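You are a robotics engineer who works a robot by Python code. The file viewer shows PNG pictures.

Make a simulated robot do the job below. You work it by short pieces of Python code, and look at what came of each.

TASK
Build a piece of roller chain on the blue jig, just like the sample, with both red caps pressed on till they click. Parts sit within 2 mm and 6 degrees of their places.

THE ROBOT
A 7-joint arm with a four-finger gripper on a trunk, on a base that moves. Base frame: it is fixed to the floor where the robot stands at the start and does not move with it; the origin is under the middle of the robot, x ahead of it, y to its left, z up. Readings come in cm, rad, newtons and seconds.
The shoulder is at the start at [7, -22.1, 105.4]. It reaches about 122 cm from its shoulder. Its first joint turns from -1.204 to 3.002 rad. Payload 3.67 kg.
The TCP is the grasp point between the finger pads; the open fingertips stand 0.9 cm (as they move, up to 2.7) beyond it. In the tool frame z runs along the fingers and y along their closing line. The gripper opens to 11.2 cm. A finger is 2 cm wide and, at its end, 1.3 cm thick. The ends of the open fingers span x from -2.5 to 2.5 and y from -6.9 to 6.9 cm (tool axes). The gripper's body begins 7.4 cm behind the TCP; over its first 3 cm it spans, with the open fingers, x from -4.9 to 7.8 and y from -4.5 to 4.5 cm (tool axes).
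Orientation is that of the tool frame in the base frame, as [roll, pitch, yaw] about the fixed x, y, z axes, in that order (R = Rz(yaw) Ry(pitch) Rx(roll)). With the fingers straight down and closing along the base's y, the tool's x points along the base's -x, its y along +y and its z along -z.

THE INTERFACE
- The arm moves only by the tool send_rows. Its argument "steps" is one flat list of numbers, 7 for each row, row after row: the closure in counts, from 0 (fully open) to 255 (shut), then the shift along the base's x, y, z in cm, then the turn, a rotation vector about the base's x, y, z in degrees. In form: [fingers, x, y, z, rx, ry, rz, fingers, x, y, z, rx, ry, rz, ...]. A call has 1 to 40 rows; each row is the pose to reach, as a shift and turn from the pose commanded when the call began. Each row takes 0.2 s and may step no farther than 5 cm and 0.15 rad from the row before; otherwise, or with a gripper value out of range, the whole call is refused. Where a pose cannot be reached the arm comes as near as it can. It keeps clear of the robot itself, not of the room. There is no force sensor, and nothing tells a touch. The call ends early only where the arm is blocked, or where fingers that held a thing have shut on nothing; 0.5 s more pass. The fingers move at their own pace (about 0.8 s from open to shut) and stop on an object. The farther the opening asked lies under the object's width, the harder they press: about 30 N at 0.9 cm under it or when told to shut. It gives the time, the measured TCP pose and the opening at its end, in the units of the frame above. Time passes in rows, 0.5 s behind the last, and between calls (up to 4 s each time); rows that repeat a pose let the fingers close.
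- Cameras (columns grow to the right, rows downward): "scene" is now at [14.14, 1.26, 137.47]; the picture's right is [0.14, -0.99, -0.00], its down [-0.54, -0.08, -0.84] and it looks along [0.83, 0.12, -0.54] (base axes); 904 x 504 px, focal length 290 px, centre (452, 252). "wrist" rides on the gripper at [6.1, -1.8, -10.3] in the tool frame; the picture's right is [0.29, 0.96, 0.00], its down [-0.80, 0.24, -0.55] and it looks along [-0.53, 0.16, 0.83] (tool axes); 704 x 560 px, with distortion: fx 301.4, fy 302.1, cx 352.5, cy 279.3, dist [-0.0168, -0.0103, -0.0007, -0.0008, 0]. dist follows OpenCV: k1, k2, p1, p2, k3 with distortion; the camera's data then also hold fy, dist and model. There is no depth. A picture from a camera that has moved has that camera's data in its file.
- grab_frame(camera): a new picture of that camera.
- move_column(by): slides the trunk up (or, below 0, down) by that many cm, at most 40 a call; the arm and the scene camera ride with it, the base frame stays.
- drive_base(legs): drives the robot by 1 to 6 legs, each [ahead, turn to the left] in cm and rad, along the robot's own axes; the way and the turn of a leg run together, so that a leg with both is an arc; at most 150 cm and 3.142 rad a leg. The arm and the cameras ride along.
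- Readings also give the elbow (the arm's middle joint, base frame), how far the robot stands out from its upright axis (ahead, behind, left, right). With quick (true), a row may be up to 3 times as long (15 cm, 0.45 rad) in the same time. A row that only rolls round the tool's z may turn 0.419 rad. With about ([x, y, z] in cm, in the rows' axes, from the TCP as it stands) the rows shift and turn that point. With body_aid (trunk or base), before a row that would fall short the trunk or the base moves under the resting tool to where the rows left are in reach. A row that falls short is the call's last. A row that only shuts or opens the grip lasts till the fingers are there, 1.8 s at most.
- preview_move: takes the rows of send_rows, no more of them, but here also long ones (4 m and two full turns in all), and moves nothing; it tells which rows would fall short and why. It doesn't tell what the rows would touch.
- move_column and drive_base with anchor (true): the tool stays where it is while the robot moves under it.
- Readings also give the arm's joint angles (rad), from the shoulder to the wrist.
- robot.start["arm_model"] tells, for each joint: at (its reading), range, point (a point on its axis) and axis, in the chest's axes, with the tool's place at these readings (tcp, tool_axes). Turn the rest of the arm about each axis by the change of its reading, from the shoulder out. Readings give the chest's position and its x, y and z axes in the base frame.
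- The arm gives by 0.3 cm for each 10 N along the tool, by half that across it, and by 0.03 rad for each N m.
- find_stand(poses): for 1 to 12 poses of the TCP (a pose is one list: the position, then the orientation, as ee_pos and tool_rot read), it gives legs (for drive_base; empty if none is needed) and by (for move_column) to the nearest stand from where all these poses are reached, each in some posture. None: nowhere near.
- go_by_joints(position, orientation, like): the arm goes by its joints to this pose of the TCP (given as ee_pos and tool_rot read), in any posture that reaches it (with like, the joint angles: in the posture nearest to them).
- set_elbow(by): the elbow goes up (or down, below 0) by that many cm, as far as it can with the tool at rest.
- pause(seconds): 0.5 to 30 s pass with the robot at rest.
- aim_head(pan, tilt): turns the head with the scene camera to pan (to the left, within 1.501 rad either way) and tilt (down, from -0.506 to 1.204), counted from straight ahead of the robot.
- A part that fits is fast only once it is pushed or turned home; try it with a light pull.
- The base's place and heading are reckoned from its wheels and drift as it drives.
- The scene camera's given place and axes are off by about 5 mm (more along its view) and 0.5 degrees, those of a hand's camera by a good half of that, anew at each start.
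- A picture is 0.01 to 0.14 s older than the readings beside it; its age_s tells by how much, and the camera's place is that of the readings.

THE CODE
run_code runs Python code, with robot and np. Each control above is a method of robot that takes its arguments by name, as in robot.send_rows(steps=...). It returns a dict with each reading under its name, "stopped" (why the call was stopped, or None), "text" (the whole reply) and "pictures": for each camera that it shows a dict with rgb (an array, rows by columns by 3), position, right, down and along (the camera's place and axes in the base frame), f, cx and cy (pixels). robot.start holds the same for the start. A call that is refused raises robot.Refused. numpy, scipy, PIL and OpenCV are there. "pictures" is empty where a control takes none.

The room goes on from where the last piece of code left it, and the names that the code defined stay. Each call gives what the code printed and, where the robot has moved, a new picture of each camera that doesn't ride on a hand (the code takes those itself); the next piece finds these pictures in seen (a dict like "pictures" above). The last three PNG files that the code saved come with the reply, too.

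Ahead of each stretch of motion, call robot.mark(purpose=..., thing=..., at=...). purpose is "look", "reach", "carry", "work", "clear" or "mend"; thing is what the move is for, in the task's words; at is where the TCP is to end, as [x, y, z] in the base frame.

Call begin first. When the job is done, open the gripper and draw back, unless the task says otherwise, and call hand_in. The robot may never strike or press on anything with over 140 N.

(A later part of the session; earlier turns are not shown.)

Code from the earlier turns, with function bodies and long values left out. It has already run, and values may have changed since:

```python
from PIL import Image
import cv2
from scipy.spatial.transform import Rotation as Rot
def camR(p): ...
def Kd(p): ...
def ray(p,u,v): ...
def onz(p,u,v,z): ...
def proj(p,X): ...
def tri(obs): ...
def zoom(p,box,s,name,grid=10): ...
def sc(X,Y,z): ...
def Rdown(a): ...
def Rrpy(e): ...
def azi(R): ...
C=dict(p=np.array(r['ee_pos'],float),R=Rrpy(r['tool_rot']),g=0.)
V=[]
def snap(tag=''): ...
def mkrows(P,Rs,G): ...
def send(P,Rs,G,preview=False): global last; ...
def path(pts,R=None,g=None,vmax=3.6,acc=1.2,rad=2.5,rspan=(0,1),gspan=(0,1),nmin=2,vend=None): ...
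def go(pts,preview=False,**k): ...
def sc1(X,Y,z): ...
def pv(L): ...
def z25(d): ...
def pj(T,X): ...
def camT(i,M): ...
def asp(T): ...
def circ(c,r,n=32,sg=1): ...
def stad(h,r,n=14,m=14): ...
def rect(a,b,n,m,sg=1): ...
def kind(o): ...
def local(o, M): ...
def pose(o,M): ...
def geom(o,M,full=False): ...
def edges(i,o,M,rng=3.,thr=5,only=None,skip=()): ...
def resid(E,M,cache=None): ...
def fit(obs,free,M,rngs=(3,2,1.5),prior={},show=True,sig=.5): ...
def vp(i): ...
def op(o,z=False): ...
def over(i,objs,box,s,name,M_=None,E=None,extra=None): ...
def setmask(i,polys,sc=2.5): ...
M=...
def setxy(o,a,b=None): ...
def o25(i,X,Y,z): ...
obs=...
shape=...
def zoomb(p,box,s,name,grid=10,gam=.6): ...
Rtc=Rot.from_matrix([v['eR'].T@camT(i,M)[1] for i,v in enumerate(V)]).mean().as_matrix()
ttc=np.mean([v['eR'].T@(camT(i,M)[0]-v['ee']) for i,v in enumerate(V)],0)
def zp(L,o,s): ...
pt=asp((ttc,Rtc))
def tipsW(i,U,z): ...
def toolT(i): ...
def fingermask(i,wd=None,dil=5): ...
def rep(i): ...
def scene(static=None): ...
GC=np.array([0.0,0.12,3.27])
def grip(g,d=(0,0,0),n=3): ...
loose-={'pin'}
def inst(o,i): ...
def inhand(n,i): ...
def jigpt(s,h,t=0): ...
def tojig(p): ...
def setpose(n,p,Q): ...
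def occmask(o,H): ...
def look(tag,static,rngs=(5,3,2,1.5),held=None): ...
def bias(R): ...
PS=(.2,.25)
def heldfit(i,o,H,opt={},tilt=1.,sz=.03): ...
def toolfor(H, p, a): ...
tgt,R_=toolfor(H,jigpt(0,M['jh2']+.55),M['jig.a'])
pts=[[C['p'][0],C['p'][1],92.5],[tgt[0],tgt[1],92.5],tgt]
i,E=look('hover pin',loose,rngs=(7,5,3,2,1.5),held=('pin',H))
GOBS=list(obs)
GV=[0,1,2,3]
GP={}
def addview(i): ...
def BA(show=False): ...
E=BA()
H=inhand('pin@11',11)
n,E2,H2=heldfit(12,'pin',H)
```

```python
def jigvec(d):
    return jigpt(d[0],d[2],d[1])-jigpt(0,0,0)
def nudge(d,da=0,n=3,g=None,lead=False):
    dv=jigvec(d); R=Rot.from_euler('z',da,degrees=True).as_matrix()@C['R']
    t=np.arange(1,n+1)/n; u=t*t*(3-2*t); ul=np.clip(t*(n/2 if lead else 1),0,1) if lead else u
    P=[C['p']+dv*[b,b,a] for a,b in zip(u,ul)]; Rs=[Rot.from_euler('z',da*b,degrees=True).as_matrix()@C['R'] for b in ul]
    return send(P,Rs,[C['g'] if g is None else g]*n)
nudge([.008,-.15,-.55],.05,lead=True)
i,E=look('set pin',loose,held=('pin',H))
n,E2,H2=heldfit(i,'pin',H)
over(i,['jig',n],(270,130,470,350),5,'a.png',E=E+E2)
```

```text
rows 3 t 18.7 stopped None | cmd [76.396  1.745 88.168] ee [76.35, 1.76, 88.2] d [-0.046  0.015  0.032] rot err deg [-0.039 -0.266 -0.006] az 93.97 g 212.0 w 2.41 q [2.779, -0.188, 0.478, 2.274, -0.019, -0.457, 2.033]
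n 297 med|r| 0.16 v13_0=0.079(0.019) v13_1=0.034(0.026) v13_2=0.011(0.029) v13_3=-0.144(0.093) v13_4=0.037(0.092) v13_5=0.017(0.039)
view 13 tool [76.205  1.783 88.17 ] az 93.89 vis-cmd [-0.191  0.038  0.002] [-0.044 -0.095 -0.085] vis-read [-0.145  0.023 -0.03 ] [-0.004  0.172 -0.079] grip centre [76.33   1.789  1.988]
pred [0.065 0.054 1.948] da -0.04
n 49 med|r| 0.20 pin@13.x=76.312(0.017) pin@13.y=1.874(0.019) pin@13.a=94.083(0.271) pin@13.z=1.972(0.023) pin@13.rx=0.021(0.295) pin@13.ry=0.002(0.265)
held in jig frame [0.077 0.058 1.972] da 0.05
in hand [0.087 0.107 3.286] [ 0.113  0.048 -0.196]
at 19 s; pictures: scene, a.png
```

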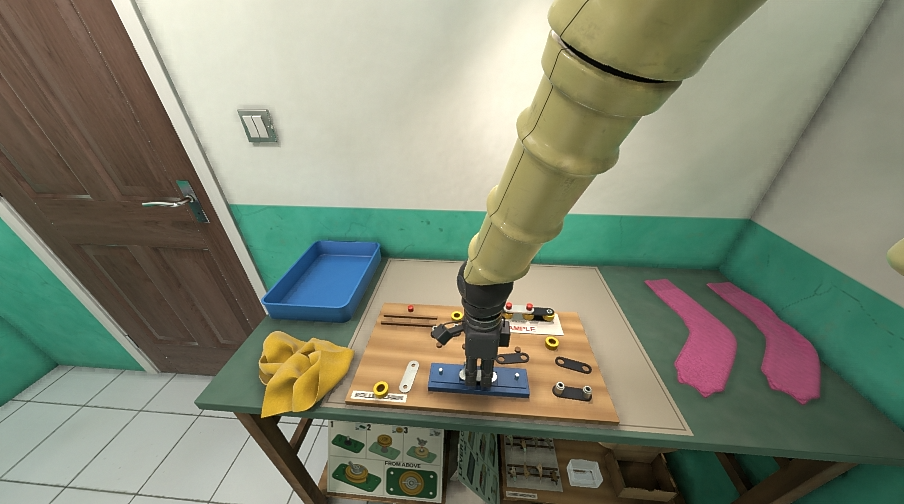

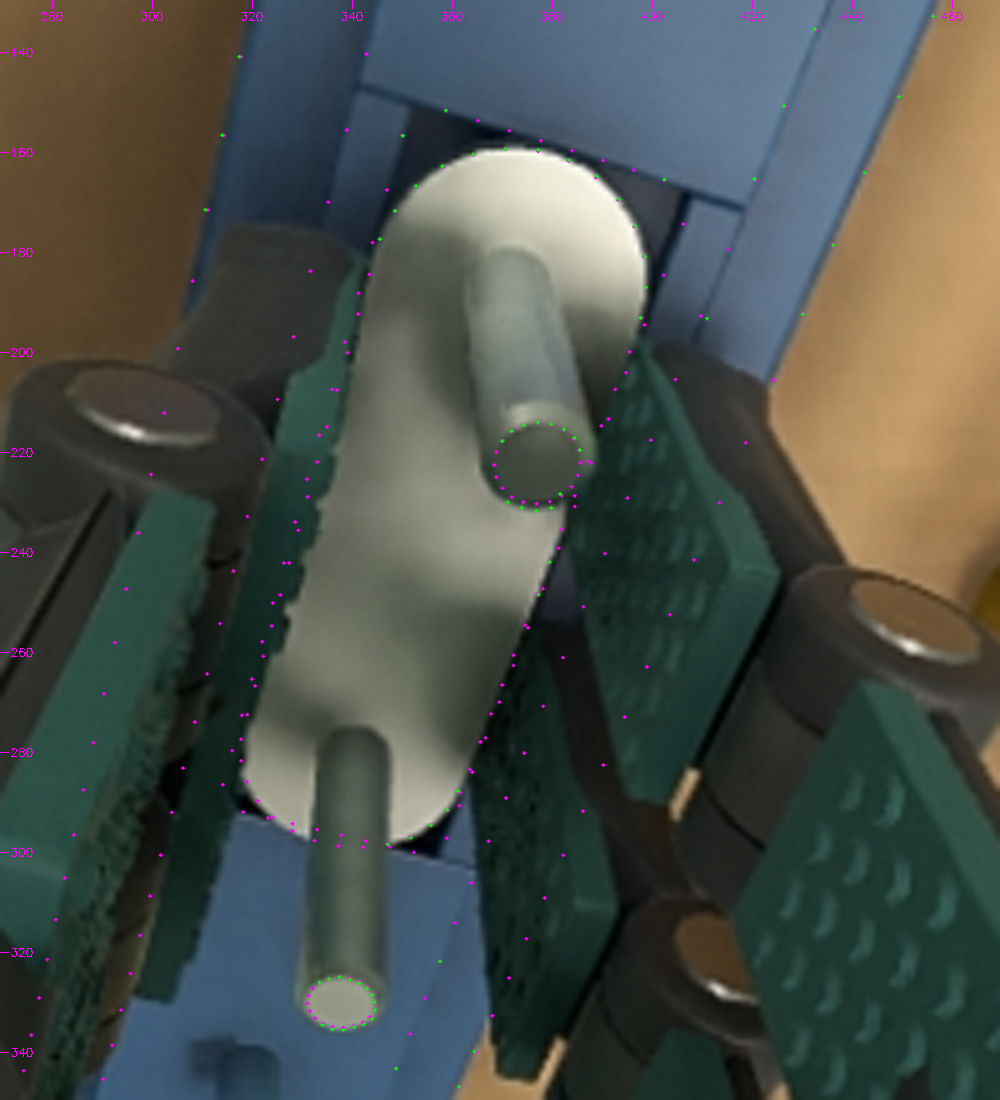

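```python
nudge([-.07,-.055,0],0,n=1)
i,E=look('set pin',loose,held=('pin',H))
n,E2,H2=heldfit(i,'pin',H)
```

```text
rows 1 t 19.2 stopped None | cmd [76.456  1.679 88.168] ee [76.51, 1.85, 88.3] d [0.054 0.171 0.132] rot err deg [ 0.071 -0.201 -0.006] az 93.97 g 212.0 w 2.41 q [2.775, -0.187, 0.476, 2.272, -0.019, -0.457, 2.032]
n 293 med|r| 0.15 v14_0=0.062(0.020) v14_1=0.041(0.026) v14_2=-0.102(0.029) v14_3=-0.061(0.094) v14_4=0.110(0.093) v14_5=-0.088(0.038)
view 14 tool [76.306  1.766 88.166] az 93.91 vis-cmd [-0.15   0.087 -0.002] [ 0.039 -0.016 -0.061] vis-read [-0.204 -0.084 -0.134] [-0.032  0.185 -0.054] grip centre [76.426  1.776  1.983]
pred [ 0.045 -0.041  1.944] da -0.02
n 48 med|r| 0.21 pin@14.x=76.408(0.017) pin@14.y=1.861(0.019) pin@14.a=94.079(0.275) pin@14.z=1.967(0.023) pin@14.rx=0.104(0.307) pin@14.ry=-0.092(0.264)
held in jig frame [ 0.057 -0.038  1.967] da 0.04
in hand [0.086 0.108 3.286] [ 0.123  0.054 -0.169]
at 19 s; pictures: scene
```

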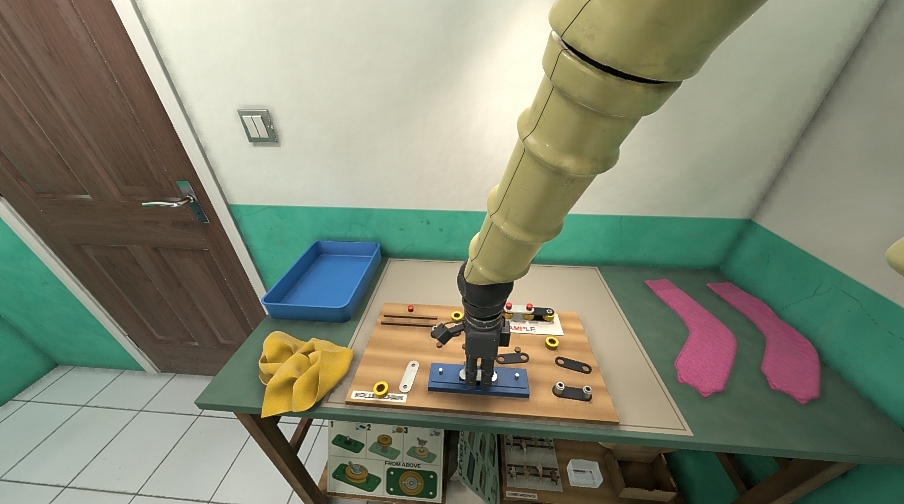

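```python
i,E=look('set pin',loose,held=('pin',H))
n,E2,H2=heldfit(i,'pin',H)
print([ (v['tag'],v['age_s'],v['position']) for v in V[-4:]])
```

```text
n 294 med|r| 0.15 v15_0=0.064(0.020) v15_1=0.038(0.026) v15_2=-0.095(0.029) v15_3=-0.048(0.094) v15_4=0.128(0.093) v15_5=-0.087(0.038)
view 15 tool [76.305  1.764 88.17 ] az 93.91 vis-cmd [-0.151  0.086  0.002] [ 0.052  0.002 -0.06 ] vis-read [-0.205 -0.086 -0.13 ] [-0.02   0.203 -0.053] grip centre [76.424  1.776  1.988]
pred [ 0.045 -0.04   1.948] da -0.02
n 49 med|r| 0.22 pin@15.x=76.406(0.017) pin@15.y=1.861(0.019) pin@15.a=94.068(0.267) pin@15.z=1.972(0.023) pin@15.rx=0.130(0.292) pin@15.ry=-0.106(0.264)
held in jig frame [ 0.057 -0.036  1.972] da 0.03
in hand [0.087 0.107 3.286] [ 0.132  0.054 -0.157]
[('hover pin', 0.037, array([73.85,  7.66, 99.06])), ('set pin', 0.034, array([73.87,  7.83, 98.45])), ('set pin', 0.049, array([74.  ,  7.79, 98.57])), ('set pin', 0.049, array([74.  ,  7.79, 98.57]))]
at 19 s; pictures: none, as the robot has not moved
```

```python
nudge([-.05,.03,-.045],0,n=2,lead=True)
i,E=look('set pin',loose,held=('pin',H))
n,E2,H2=heldfit(i,'pin',H)
```

```text
rows 2 t 19.7 stopped None | cmd [76.43   1.627 88.123] ee [76.29, 1.63, 88.2] d [-0.14   0.003  0.077] rot err deg [ 0.075 -0.259 -0.006] az 93.97 g 212.0 w 2.41 q [2.777, -0.187, 0.475, 2.274, -0.019, -0.456, 2.032]
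n 297 med|r| 0.15 v16_0=0.029(0.019) v16_1=0.181(0.025) v16_2=0.015(0.028) v16_3=-0.076(0.089) v16_4=0.175(0.091) v16_5=-0.065(0.038)
view 16 tool [76.247  1.658 88.148] az 93.89 vis-cmd [-0.182  0.031  0.025] [ 0.    -0.053 -0.079] vis-read [-0.043  0.028 -0.052] [-0.075  0.206 -0.073] grip centre [76.37   1.666  1.966]
pred [-0.061  0.022  1.926] da -0.04
n 49 med|r| 0.21 pin@16.x=76.352(0.017) pin@16.y=1.751(0.019) pin@16.a=94.082(0.271) pin@16.z=1.950(0.023) pin@16.rx=0.058(0.294) pin@16.ry=-0.043(0.265)
held in jig frame [-0.05   0.026  1.95 ] da 0.05
in hand [0.086 0.107 3.286] [ 0.111  0.047 -0.191]
at 20 s; pictures: scene
```

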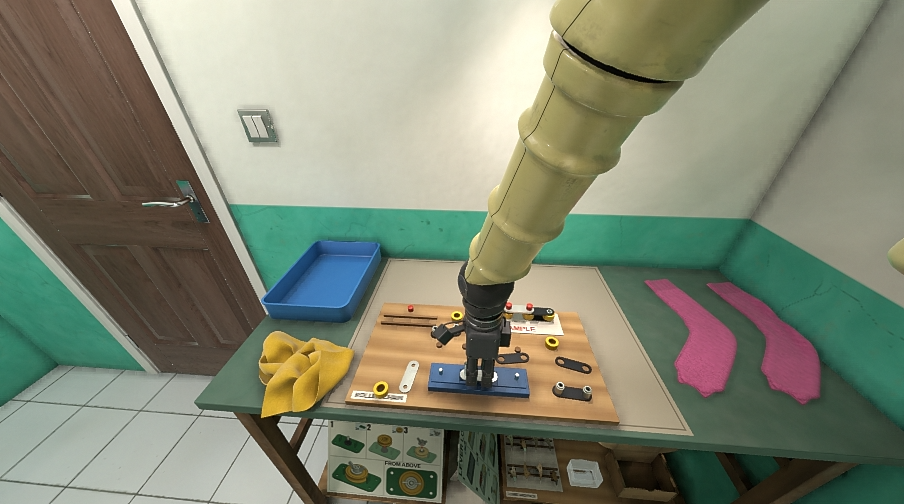

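```python
nudge([.035,-.012,-.13],0,n=2,lead=True)
i,E=look('set pin',loose,held=('pin',H))
n,E2,H2=heldfit(i,'pin',H)
over(i,['jig',n],(270,130,470,350),5,'a.png',E=E+E2)
for v in V[-6:]: print(v['chest'],v['chestax'],v['q'])
```

```text
rows 2 t 20.3 stopped None | cmd [76.439  1.662 87.993] ee [76.29, 1.63, 88.19] d [-0.149 -0.032  0.197] rot err deg [-0.043 -0.209 -0.006] az 93.97 g 212.0 w 2.41 q [2.777, -0.188, 0.475, 2.274, -0.019, -0.457, 2.032]
n 291 med|r| 0.15 v17_0=0.018(0.019) v17_1=0.167(0.025) v17_2=0.012(0.028) v17_3=-0.079(0.089) v17_4=0.148(0.091) v17_5=-0.054(0.038)
view 17 tool [76.241  1.643 88.14 ] az 93.91 vis-cmd [-0.199 -0.02   0.147] [-0.064 -0.006 -0.061] vis-read [-0.049  0.013 -0.05 ] [-0.021  0.203 -0.055] grip centre [76.361  1.647  1.957]
pred [-0.078  0.033  1.918] da -0.02
n 48 med|r| 0.22 pin@17.x=76.341(0.017) pin@17.y=1.733(0.019) pin@17.a=94.082(0.278) pin@17.z=1.942(0.023) pin@17.rx=0.132(0.309) pin@17.ry=0.009(0.266)
held in jig frame [-0.066  0.038  1.942] da 0.05
in hand [0.087 0.106 3.286] [ 0.133  0.055 -0.172]
[26.82, -0.04, 105.57] [[1.0, 0.0038, -0.0002], [-0.0038, 1.0, 0.0003], [0.0002, -0.0003, 1.0]] [2.787, -0.182, 0.48, 2.276, -0.021, -0.468, 2.035]
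[26.82, -0.01, 105.57] [[1.0, 0.0038, -0.0002], [-0.0038, 1.0, 0.0], [0.0002, 0.0, 1.0]] [2.779, -0.188, 0.478, 2.274, -0.019, -0.457, 2.033]
[26.81, -0.03, 105.57] [[1.0, 0.0038, -0.0001], [-0.0038, 1.0, 0.0001], [0.0001, -0.0001, 1.0]] [2.775, -0.187, 0.476, 2.272, -0.019, -0.457, 2.032]
[26.81, -0.03, 105.57] [[1.0, 0.0038, -0.0001], [-0.0038, 1.0, 0.0001], [0.0001, -0.0001, 1.0]] [2.775, -0.187, 0.476, 2.272, -0.019, -0.457, 2.032]
[26.81, -0.03, 105.57] [[1.0, 0.0039, -0.0001], [-0.0039, 1.0, 0.0002], [0.0001, -0.0002, 1.0]] [2.777, -0.187, 0.475, 2.274, -0.019, -0.456, 2.032]
[26.88, 0.1, 105.5] [[1.0, 0.0039, 0.0002], [-0.0039, 1.0, 0.0001], [-0.0002, -0.0001, 1.0]] [2.777, -0.188, 0.475, 2.274, -0.019, -0.457, 2.032]
at 20 s; pictures: scene, a.png
```

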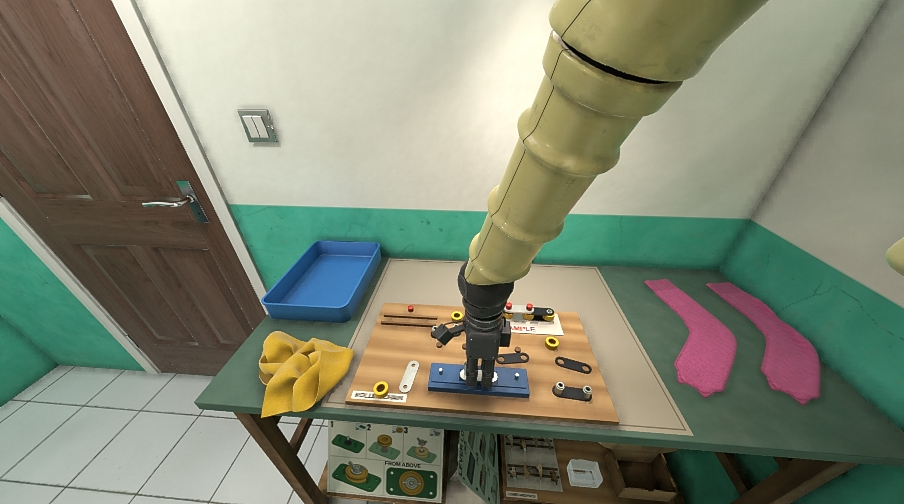

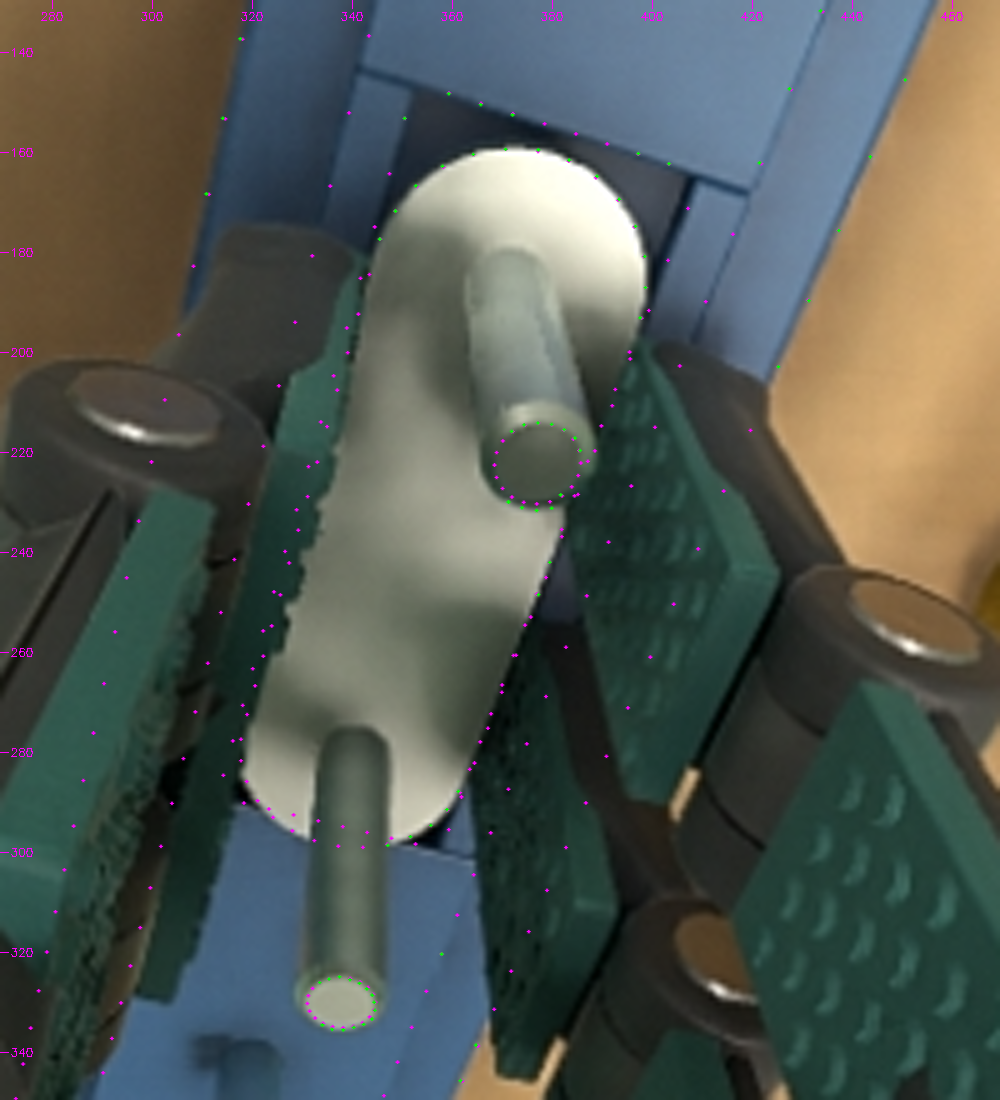

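```python
nudge([.06,-.005,.085],0,n=2,lead=True)
i,E=look('set pin',loose,held=('pin',H))
n,E2,H2=heldfit(i,'pin',H)
```

```text
rows 2 t 20.8 stopped None | cmd [76.44   1.723 88.078] ee [76.29, 1.66, 88.2] d [-0.15  -0.063  0.122] rot err deg [-0.043 -0.209  0.051] az 94.02 g 212.0 w 2.41 q [2.777, -0.188, 0.475, 2.272, -0.019, -0.459, 2.032]
n 295 med|r| 0.15 v18_0=0.021(0.019) v18_1=0.162(0.025) v18_2=0.009(0.028) v18_3=-0.096(0.090) v18_4=0.168(0.092) v18_5=-0.069(0.038)
view 18 tool [76.242  1.662 88.14 ] az 93.92 vis-cmd [-0.198 -0.061  0.062] [-0.1    0.006 -0.051] vis-read [-0.048  0.002 -0.06 ] [-0.057  0.215 -0.102] grip centre [76.362  1.664  1.958]
pred [-0.062  0.031  1.918] da -0.01
n 48 med|r| 0.22 pin@18.x=76.343(0.017) pin@18.y=1.749(0.019) pin@18.a=94.114(0.280) pin@18.z=1.942(0.023) pin@18.rx=0.130(0.311) pin@18.ry=0.047(0.265)
held in jig frame [-0.05   0.035  1.942] da 0.08
in hand [0.086 0.107 3.286] [ 0.117  0.051 -0.193]
at 21 s; pictures: scene
```

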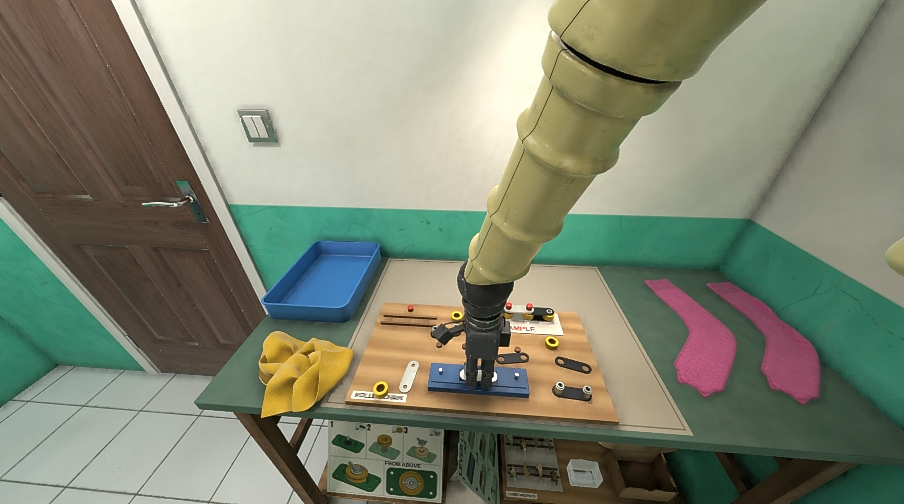

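```python
nudge([.0,0,.045],0,n=1)
i,E=look('set pin',loose,held=('pin',H))
n,E2,H2=heldfit(i,'pin',H)
```

```text
rows 1 t 21.1 stopped None | cmd [76.44   1.723 88.123] ee [76.29, 1.67, 88.2] d [-0.15  -0.053  0.077] rot err deg [-0.043 -0.209  0.051] az 94.02 g 212.0 w 2.41 q [2.777, -0.188, 0.475, 2.272, -0.019, -0.459, 2.032]
n 294 med|r| 0.14 v19_0=0.015(0.019) v19_1=0.178(0.025) v19_2=0.005(0.028) v19_3=-0.108(0.090) v19_4=0.144(0.092) v19_5=-0.066(0.038)
view 19 tool [76.242  1.686 88.139] az 93.93 vis-cmd [-0.198 -0.037  0.016] [-0.116 -0.025 -0.041] vis-read [-0.048  0.016 -0.061] [-0.073  0.184 -0.093] grip centre [76.363  1.687  1.957]
pred [-0.039  0.028  1.917] da 0.00
n 48 med|r| 0.21 pin@19.x=76.345(0.017) pin@19.y=1.772(0.019) pin@19.a=94.108(0.279) pin@19.z=1.940(0.023) pin@19.rx=0.099(0.310) pin@19.ry=0.079(0.264)
held in jig frame [-0.028  0.032  1.94 ] da 0.07
in hand [0.086 0.107 3.286] [ 0.116  0.038 -0.179]
at 21 s; pictures: scene
```

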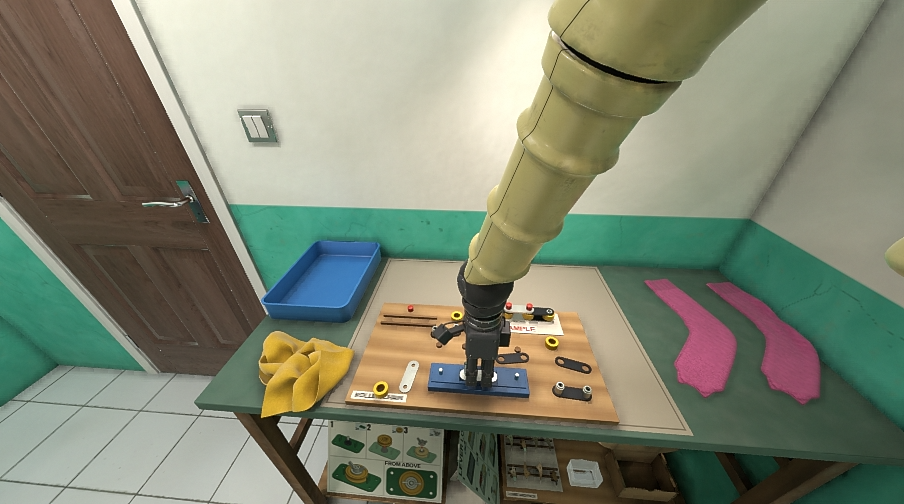

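```python
robot.mark(purpose="clear",thing="grey link with two pins",at=list(C['p']))
grip(176)
Hd=(H[0]+[0,0,.38],H[1])
i,E=look('released pin',loose,held=('pin',Hd))
n,E2,H2=heldfit(i,'pin',Hd,tilt=5,sz=.3)
over(i,['jig',n],(270,130,470,370),5,'a.png',E=E+E2)
```

```text
rows 3 t 22.3 stopped None | cmd [76.44   1.723 88.123] ee [76.24, 1.75, 88.1] d [-0.2    0.027 -0.023] rot err deg [-0.043 -0.209  0.051] az 94.02 g 176.0 w 3.47 q [2.775, -0.19, 0.476, 2.272, -0.017, -0.457, 2.032]
n 278 med|r| 0.14 v20_0=-0.066(0.020) v20_1=0.179(0.026) v20_2=0.053(0.031) v20_3=-0.164(0.095) v20_4=0.187(0.097) v20_5=-0.077(0.039)
view 20 tool [76.273  1.752 88.072] az 93.96 vis-cmd [-0.167  0.029 -0.051] [-0.089  0.04  -0.012] vis-read [ 0.033  0.002 -0.028] [-0.047  0.249 -0.064] grip centre [76.39   1.755  1.89 ]
pred [ 0.026 -0.003  1.47 ] da 0.03
n 81 med|r| 0.12 pin@20.x=76.352(0.011) pin@20.y=1.800(0.020) pin@20.a=93.951(0.191) pin@20.z=1.597(0.029) pin@20.rx=0.155(0.205) pin@20.ry=0.012(0.246)
held in jig frame [-0.     0.023  1.597] da -0.08
in hand [0.048 0.085 3.562] [0.109 0.075 0.008]
at 22 s; pictures: scene, a.png
```

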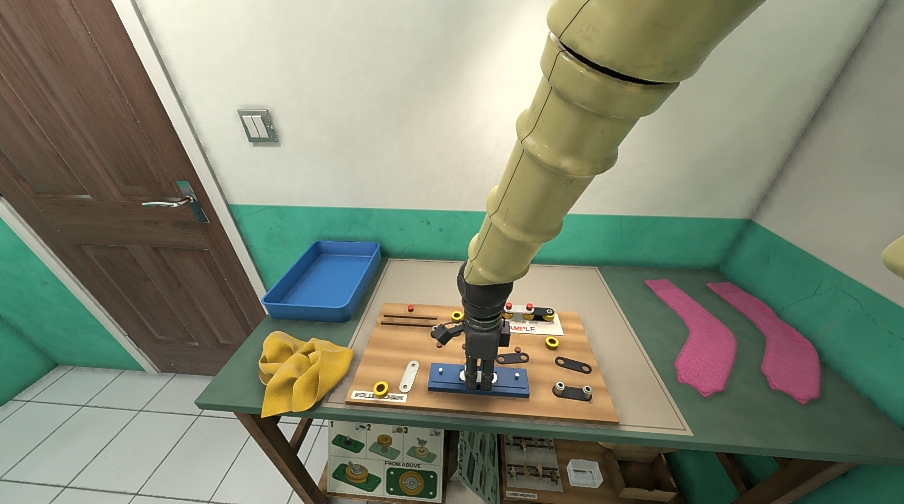

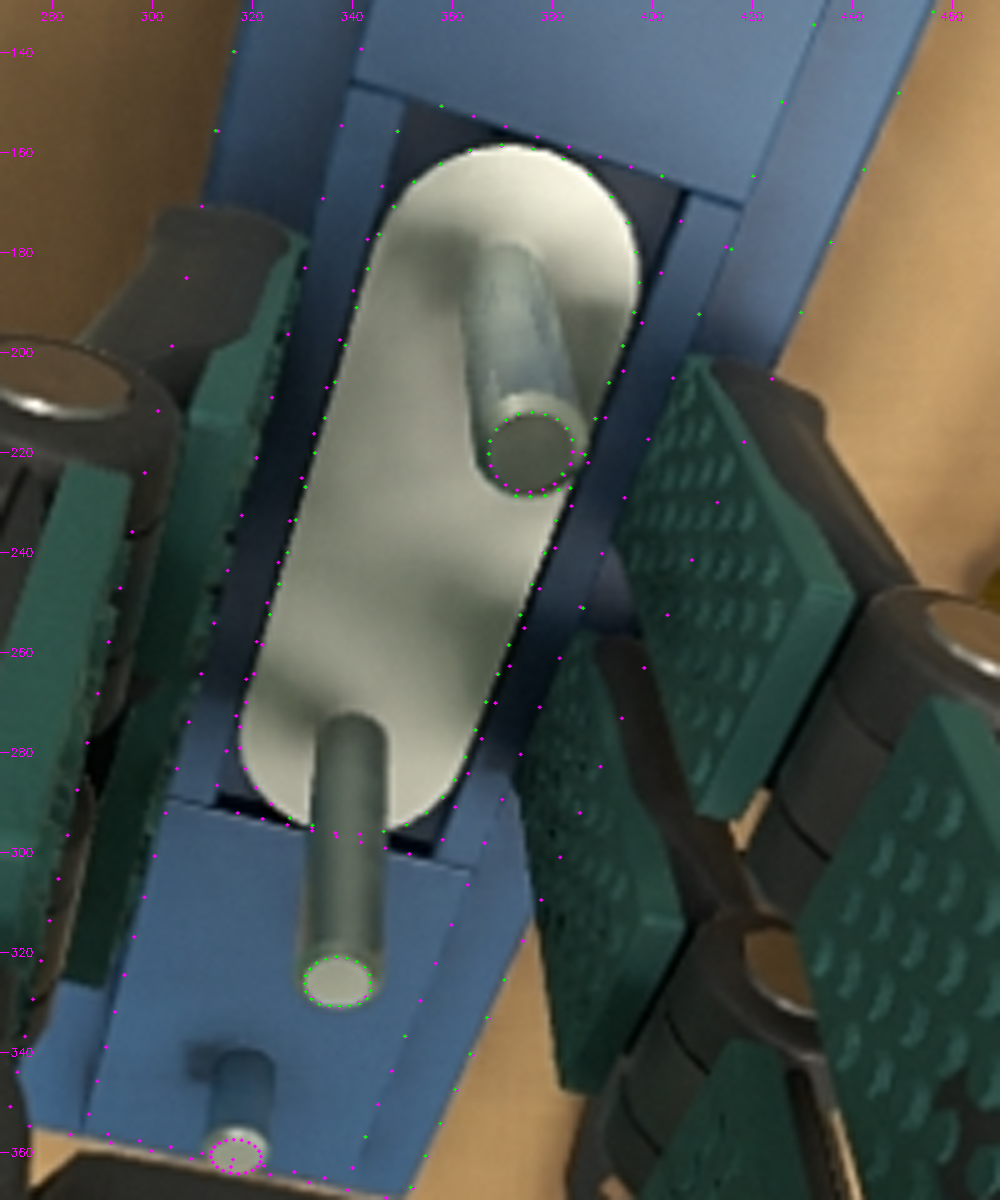

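```python
PIN=n; loose.add(PIN)
for k in('.rx','.ry'): M.pop(PIN+k)
def onx(p,u,v,x):
    o,r=ray(p,u,v); return o+r*(x-o[0])/r[0]
for x in (2.45,2.3):
  print(x,[np.round(onx(pt,*u,x)[1:],2) for u in zp([(416,127),(215,77),(195,100),(184,140),(130,200),(65,275)],(255,155),7)])
  print(x,[np.round(onx(pt,*u,x)[1:],2) for u in zp([(1180,360),(1240,367),(1350,410),(1375,450),(1378,490),(1450,590),(1520,690)],(255,155),7)])
for nm,ob in dict(n1=[(1,1422,722)],n2=[(1,1430,733)],n0=[(1,1425,712)]).items(): print(nm,[o25(*ob[0],M['zb']+h) for h in (0,.4,.6)])
print([o25(3,850,Y,M['zb']+h) for Y,h in((728,0),(742,.5),(757,.5),(794,0),(808,.5),(820,.5))])
def ortho(i,box,s=40,h=0):
    xa,xb,ya,yb=box; X,Y=np.meshgrid(np.arange(xb,xa,-1/s),np.arange(yb,ya,-1/s),indexing='ij')
    u=pj(camT(i,M),np.c_[X.ravel(),Y.ravel(),np.full(X.size,M['zb']+h)]).astype(np.float32)
    return cv2.remap(V[i]['rgb'],u[:,0].reshape(X.shape),u[:,1].reshape(X.shape),cv2.INTER_CUBIC)
im=ortho(1,(80,98,-2,24),60,.5)
for x in range(80,98): cv2.line(im,(0,(98-x)*60),(1560,(98-x)*60),(255,255,255),1); cv2.putText(im,str(x),(0,(98-x)*60),0,.5,(255,0,255))
for y in range(-2,24): cv2.line(im,((24-y)*60,0),((24-y)*60,1080),(255,255,255),1); cv2.putText(im,str(y),((24-y)*60,15),0,.5,(255,0,255))
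Image.fromarray(im).save('a.png')
zoom(V[1],(540,260,620,330),10,'b.png')
```

```text
2.45 [array([-2.46,  3.26]), array([-3.69,  3.04]), array([-3.7 ,  2.47]), array([-3.61,  1.68]), array([-3.64,  0.49]), array([-3.67, -0.73])]
2.45 [array([2.73, 3.23]), array([3.23, 3.5 ]), array([3.99, 3.28]), array([3.96, 2.56]), array([3.75, 1.77]), array([3.78, 0.41]), array([ 3.8 , -0.75])]
2.3 [array([-2.49,  3.8 ]), array([-3.76,  3.58]), array([-3.77,  2.98]), array([-3.68,  2.16]), array([-3.71,  0.92]), array([-3.75, -0.35])]
2.3 [array([2.91, 3.77]), array([3.43, 4.05]), array([4.23, 3.82]), array([4.2 , 3.07]), array([3.97, 2.25]), array([4.01, 0.83]), array([ 4.02, -0.37])]
n1 [array([90.01 , 13.457, 82.912]), array([89.806, 13.049, 83.312]), array([89.704, 12.845, 83.512])]
n2 [array([90.429, 14.114, 82.912]), array([90.218, 13.695, 83.312]), array([90.113, 13.486, 83.512])]
n0 [array([89.55 , 13.285, 82.912]), array([89.354, 12.879, 83.312]), array([89.255, 12.677, 83.512])]
[array([88.926, 21.532, 82.912]), array([89.086, 21.558, 83.412]), array([89.661, 21.59 , 83.412]), array([91.585, 21.677, 82.912]), array([91.744, 21.703, 83.412]), array([92.265, 21.732, 83.412])]
at 22 s; pictures: a.png, b.png
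```

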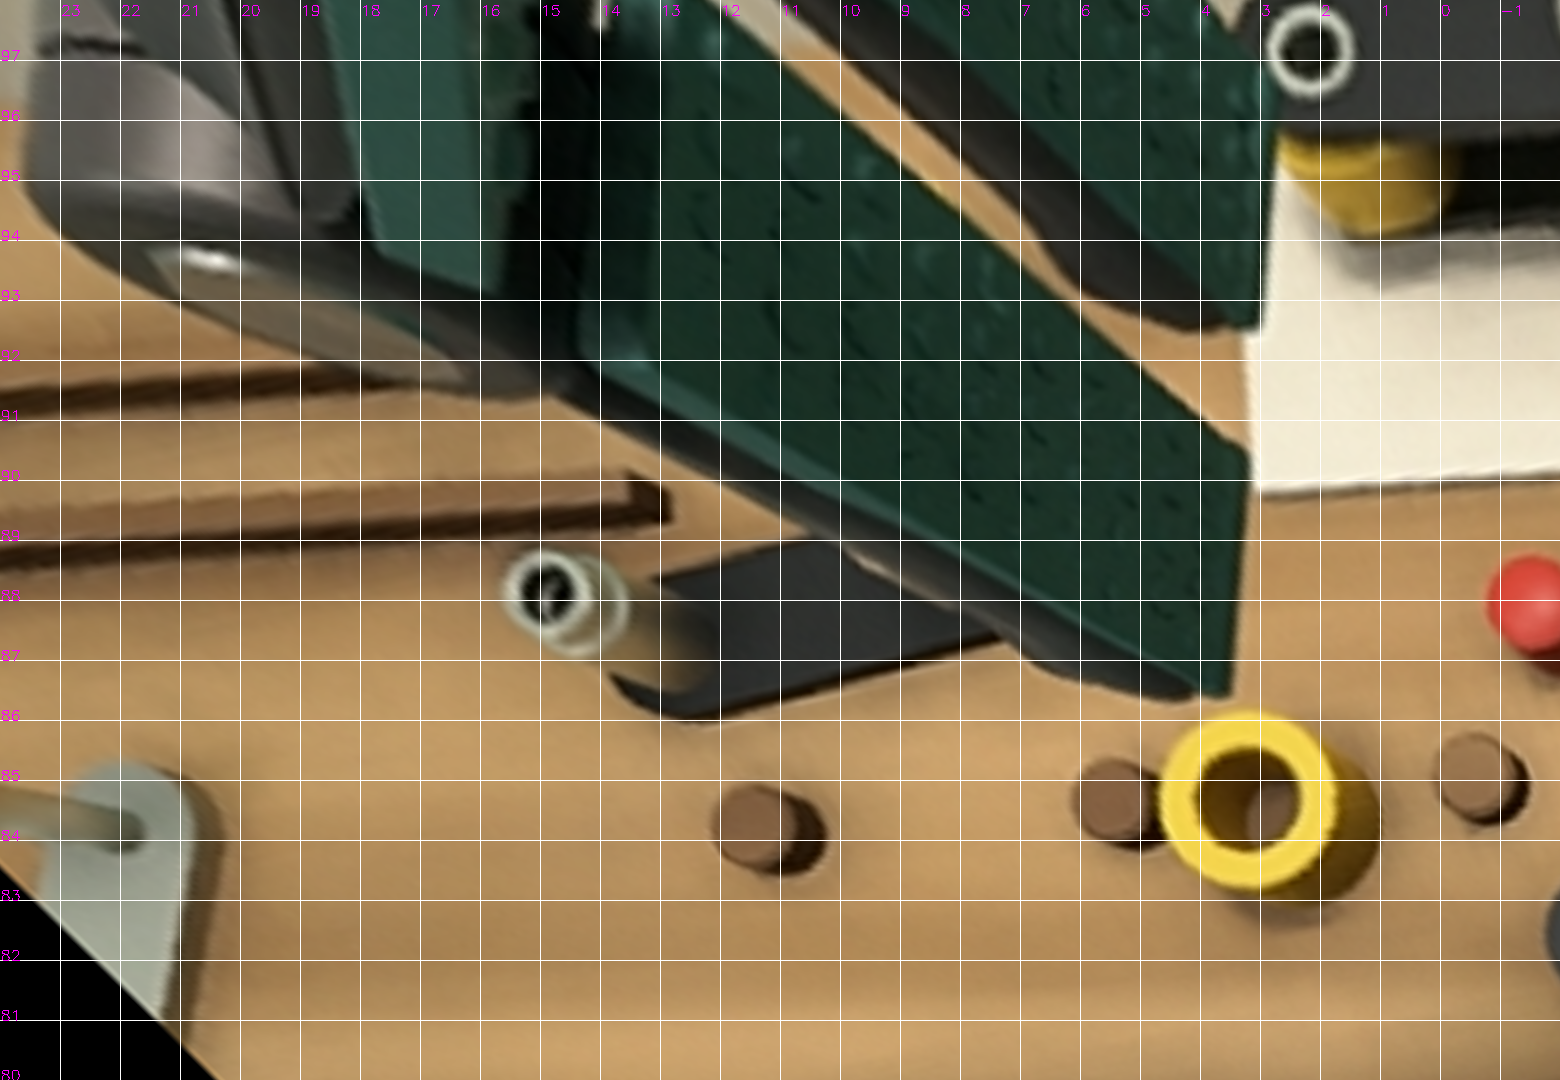

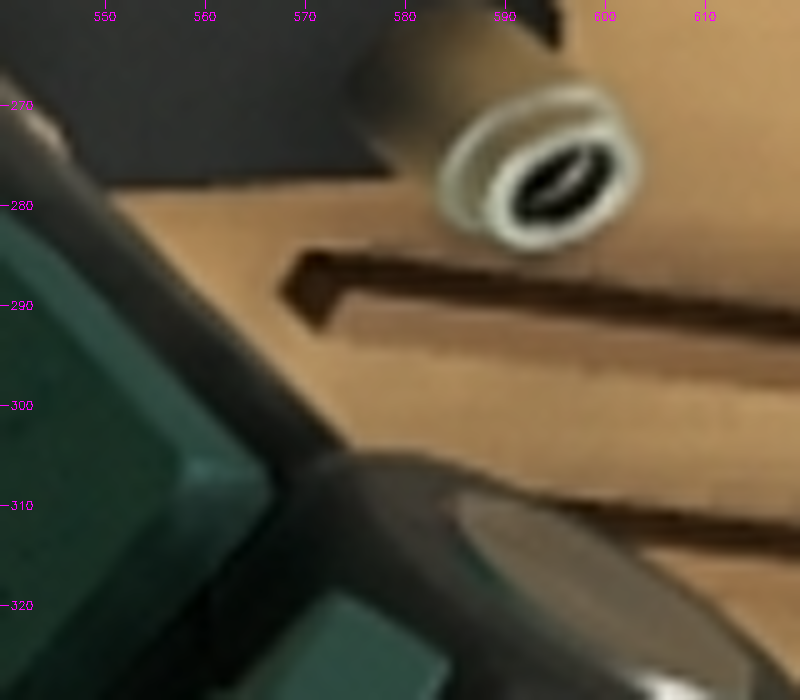

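```python
FREE=[1,2,3,11,12,13,14,20]
def offs(p,R):
    W=[];D=[]
    for i in FREE:
        v=V[i]; W.append(1/(1+((azi(v['cR'])-azi(R))/12)**2+(np.linalg.norm(v['cp']-p)/10)**2)**2); D.append(toolT(i)[0]-v['cp'])
    return np.average(D,0,W)
def grasp_pose(o,a=None,h=.1,ds=0,dt=0):
    R=Rdown(M[o+'.a'] if a is None else a); p=np.array([M[o+'.x'],M[o+'.y'],M['zb']+h])+R@[ds,dt,0]-R@GC
    return p-offs(p,R),R
def zt(h): return M['zb']+GC[2]+h   # TCP height for a fingertip height h over the board
def hop(tgt,R,h1,h2=None,**k):
    h2=h1 if h2 is None else h2
    pts=[[C['p'][0],C['p'][1],zt(h1)],[tgt[0],tgt[1],zt(h2)],tgt]
    L=np.cumsum([np.linalg.norm(np.array(a)-b) for a,b in zip(pts,[C['p']]+pts)])
    k.setdefault('rspan',(.7*L[0]/L[2],(L[1]+.3*(L[2]-L[1]))/L[2])); k.setdefault('gspan',k['rspan']); k.setdefault('rad',2.)
    t=go(pts,R=R,preview=True,**k); print(t)
    assert 'every row' in t
    return go(pts,R=R,**k)
addview(20); GOBS.append((20,PIN))
tgt,R_=grasp_pose('b2',h=.12)
robot.mark(purpose="reach",thing="black link with two bushings",at=list(tgt))
hop(tgt,R_,8,5.5,g=176)
i,E=look('at b2',loose); FREE.append(i)
print(M['b2.x'],M['b2.y'],M['b2.a'])
over(i,loose,(0,0,704,400),2.5,'a.png',E=E)
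```

```text
every row is in reach
rows 12 t 25.7 stopped None | cmd [ 76.599 -16.81   86.32 ] ee [76.66, -16.83, 86.37] d [ 0.061 -0.02   0.05 ] rot err deg [-0.001 -0.034 -0.185] az 88.92 g 176.0 w 3.47 q [2.752, 0.007, 0.136, 2.403, -0.166, -0.358, 1.873]
n 289 med|r| 0.25 v21_0=0.093(0.024) v21_1=0.106(0.031) v21_2=-0.018(0.020) v21_3=-0.008(0.105) v21_4=-0.046(0.099) v21_5=-0.023(0.057)
view 21 tool [ 76.51  -16.819  86.234] az 88.90 vis-cmd [-0.089 -0.009 -0.086] [-0.11   0.026 -0.205] vis-read [-0.15   0.011 -0.136] [-0.109  0.06  -0.02 ] grip centre [ 76.629 -16.827   0.052]
76.5606109745939 -16.781212165033356 89.10776872761531
at 26 s; pictures: scene, a.png
```

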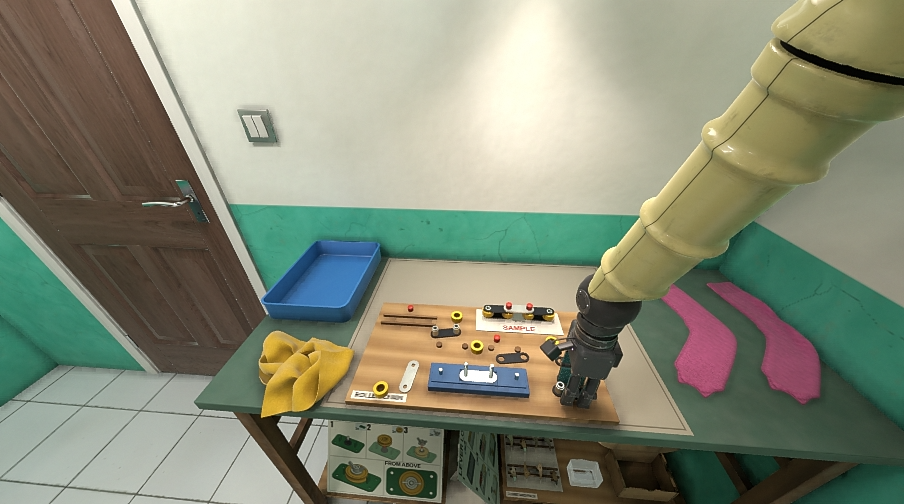

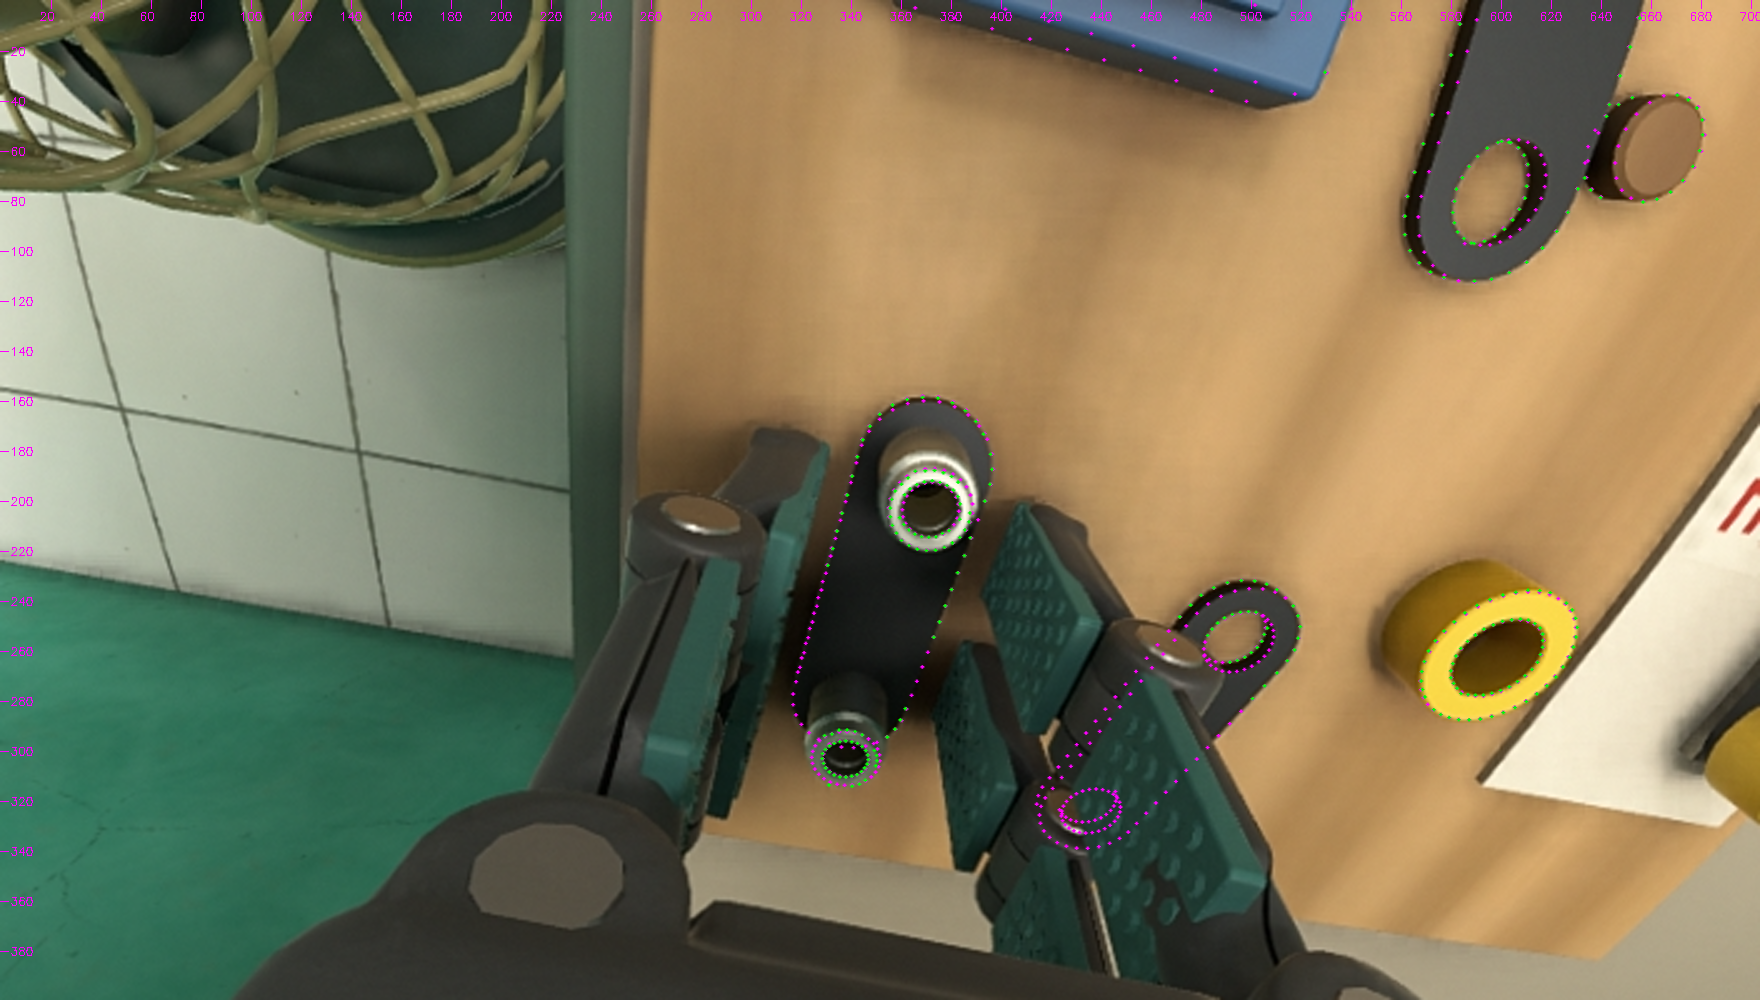

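```python
M['jA2']=10.02; M['jF']=1.255
if 'jF' in shape: shape.remove('jF')
addview(21); E=BA(); print(tojig(pose(PIN,M)[0]),M[PIN+'.a']-M['jig.a'])
def pick(o,g,dz=0,opt={},box=(270,140,470,350)):
    global H
    grip(g,(0,0,dz)); loose.discard(o)
    t,R=toolT(len(V)-1); p_,Q=pose(o,M)
    i,E=look('grip '+o,loose,held=(o,(R.T@(p_-t),R.T@Q))); fingermask(i,dil=1)
    n=inst(o,i); V[i]['held']=(n,)
    t,R=toolT(i); d=R.T@(p_-t); d[1]=GC[1]-.01
    if kind(o) in 'rc': M[n+'.a']=azi(R); d[0]=(d[0]+GC[0])/2
    M[n+'.x'],M[n+'.y']=(t+R@d)[:2]
    E2=fit([(i,n,opt)],op(n),M); H=inhand(n,i); fingermask(i)
    over(i,[n],box,5,'a.png',E=E2); return i,n
i,n=pick('b2',212,.04)
```

```text
zb=82.916 pitch=5.077 jA=9.976 jB=2.776 jA2=9.953 jB2=2.751 jh1=1.533 jh2=1.928 jC=9.363 jD=1.758 jE=3.828 pegr=0.294 pegh=3.402 Ro=1.416 Ri=0.843 Rh=1.401 cr=0.743 ch=1.194 kr=0.697 kh=0.602 pw=1.198 pt=0.389 ow=1.210 ot=0.392 phr=0.693 ohr=0.421 pinr=0.290 pinh=4.133 bi=0.440 bn=0.642 bh=2.313 jig.x=76.381 jig.y=1.788 jig.a=94.051
[0.002 0.016 1.597] -0.05160816629576459
rows 3 t 26.9 stopped None | cmd [ 76.599 -16.81   86.36 ] ee [76.64, -16.81, 86.45] d [ 0.041 -0.     0.09 ] rot err deg [ 0.001  0.034 -0.185] az 88.92 g 212.0 w 2.41 q [2.754, 0.007, 0.138, 2.402, -0.164, -0.361, 1.873]
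n 194 med|r| 0.14 v22_0=0.101(0.034) v22_1=0.184(0.039) v22_2=0.080(0.040) v22_3=-0.095(0.122) v22_4=0.102(0.162) v22_5=-0.064(0.071)
view 22 tool [ 76.531 -16.743  86.327] az 88.80 vis-cmd [-0.068  0.066 -0.033] [-0.107  0.176 -0.303] vis-read [-0.109  0.067 -0.123] [-0.107  0.143 -0.118] grip centre [ 76.641 -16.752   0.141]
n 100 med|r| 0.27 b2@22.x=76.616(0.009) b2@22.y=-16.805(0.008) b2@22.a=88.561(0.211)
in hand [-0.053  0.097  3.411] [-0.174  0.111  0.244]
at 27 s; pictures: scene, a.png
```

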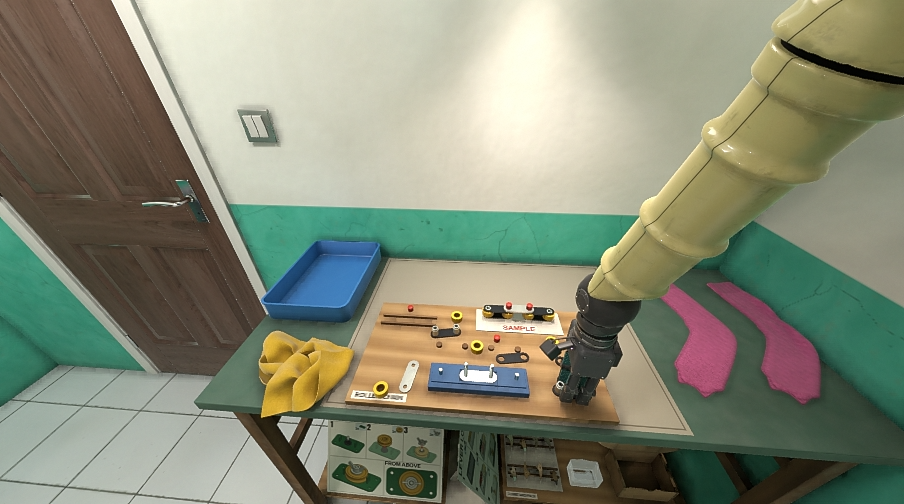

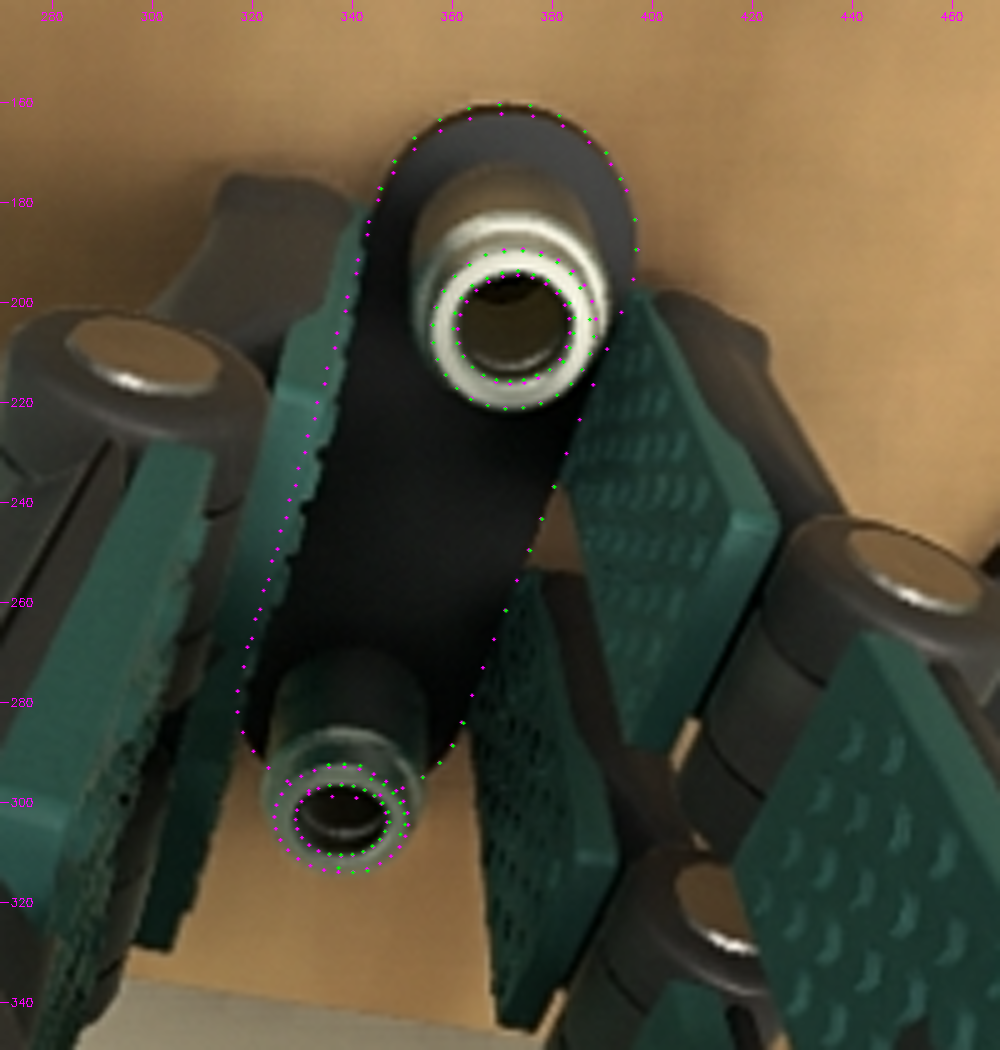

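```python
def carry(o,s,t,h,da=0,h1=8,h2=None,thing='',hend=None,opt={},a=None,box=(230,20,500,380),**k):
    tgt,R_=toolfor(H,jigpt(s,h,t),M['jig.a']+da if a is None else a); tgt=tgt-offs(tgt,R_)
    robot.mark(purpose="carry",thing=thing,at=list(tgt-[0,0,h-hend]))
    hop(tgt,R_,h1,h2,**k)
    r=chk(o,opt,box); FREE.append(r[0]); return r
def chk(o,opt={},box=(230,20,500,380),Hh=None,**k):
    Hh=Hh or H
    i,E=look('held '+o,loose,held=(o,Hh))
    n,E2,H2=heldfit(i,o,Hh,opt,**k)
    over(i,[x for x in loose if isinstance(x,str)]+[n],box,3.5,'a.png',E=E+E2); return i,n,H2
bo=dict(skip=('i1','i-1'))
i,n,H2=carry('b2',-5.077,.009,6.0,.1,h1=7.5,h2=8,thing="black link with two bushings",hend=2,opt=bo,acc=.9)
```

```text
every row is in reach
rows 10 t 29.3 stopped None | cmd [76.781 -3.253 92.348] ee [76.73, -3.25, 92.29] d [-0.051  0.003 -0.058] rot err deg [0.107 0.1   0.028] az 94.42 g 212.0 w 2.41 q [2.847, -0.093, 0.41, 2.299, -0.066, -0.539, 1.976]
n 407 med|r| 0.14 v23_0=0.107(0.029) v23_1=0.210(0.026) v23_2=0.068(0.033) v23_3=0.028(0.073) v23_4=0.108(0.106) v23_5=0.068(0.037)
view 23 tool [76.679 -3.242 92.287] az 94.39 vis-cmd [-0.103  0.012 -0.061] [-0.044  0.168 -0.005] vis-read [-0.051  0.008 -0.003] [-0.151  0.068 -0.033] grip centre [76.789 -3.235  6.1  ]
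pred [-5.092 -0.029  5.96 ] da 0.09
n 65 med|r| 0.18 b2@23.x=76.771(0.016) b2@23.y=-3.312(0.019) b2@23.a=94.004(0.244) b2@23.z=5.964(0.025) b2@23.rx=-0.210(0.448) b2@23.ry=0.024(0.368)
held in jig frame [-5.114 -0.029  5.964] da -0.05
in hand [-0.075  0.097  3.406] [-0.381  0.007  0.386]
at 29 s; pictures: scene, a.png
```

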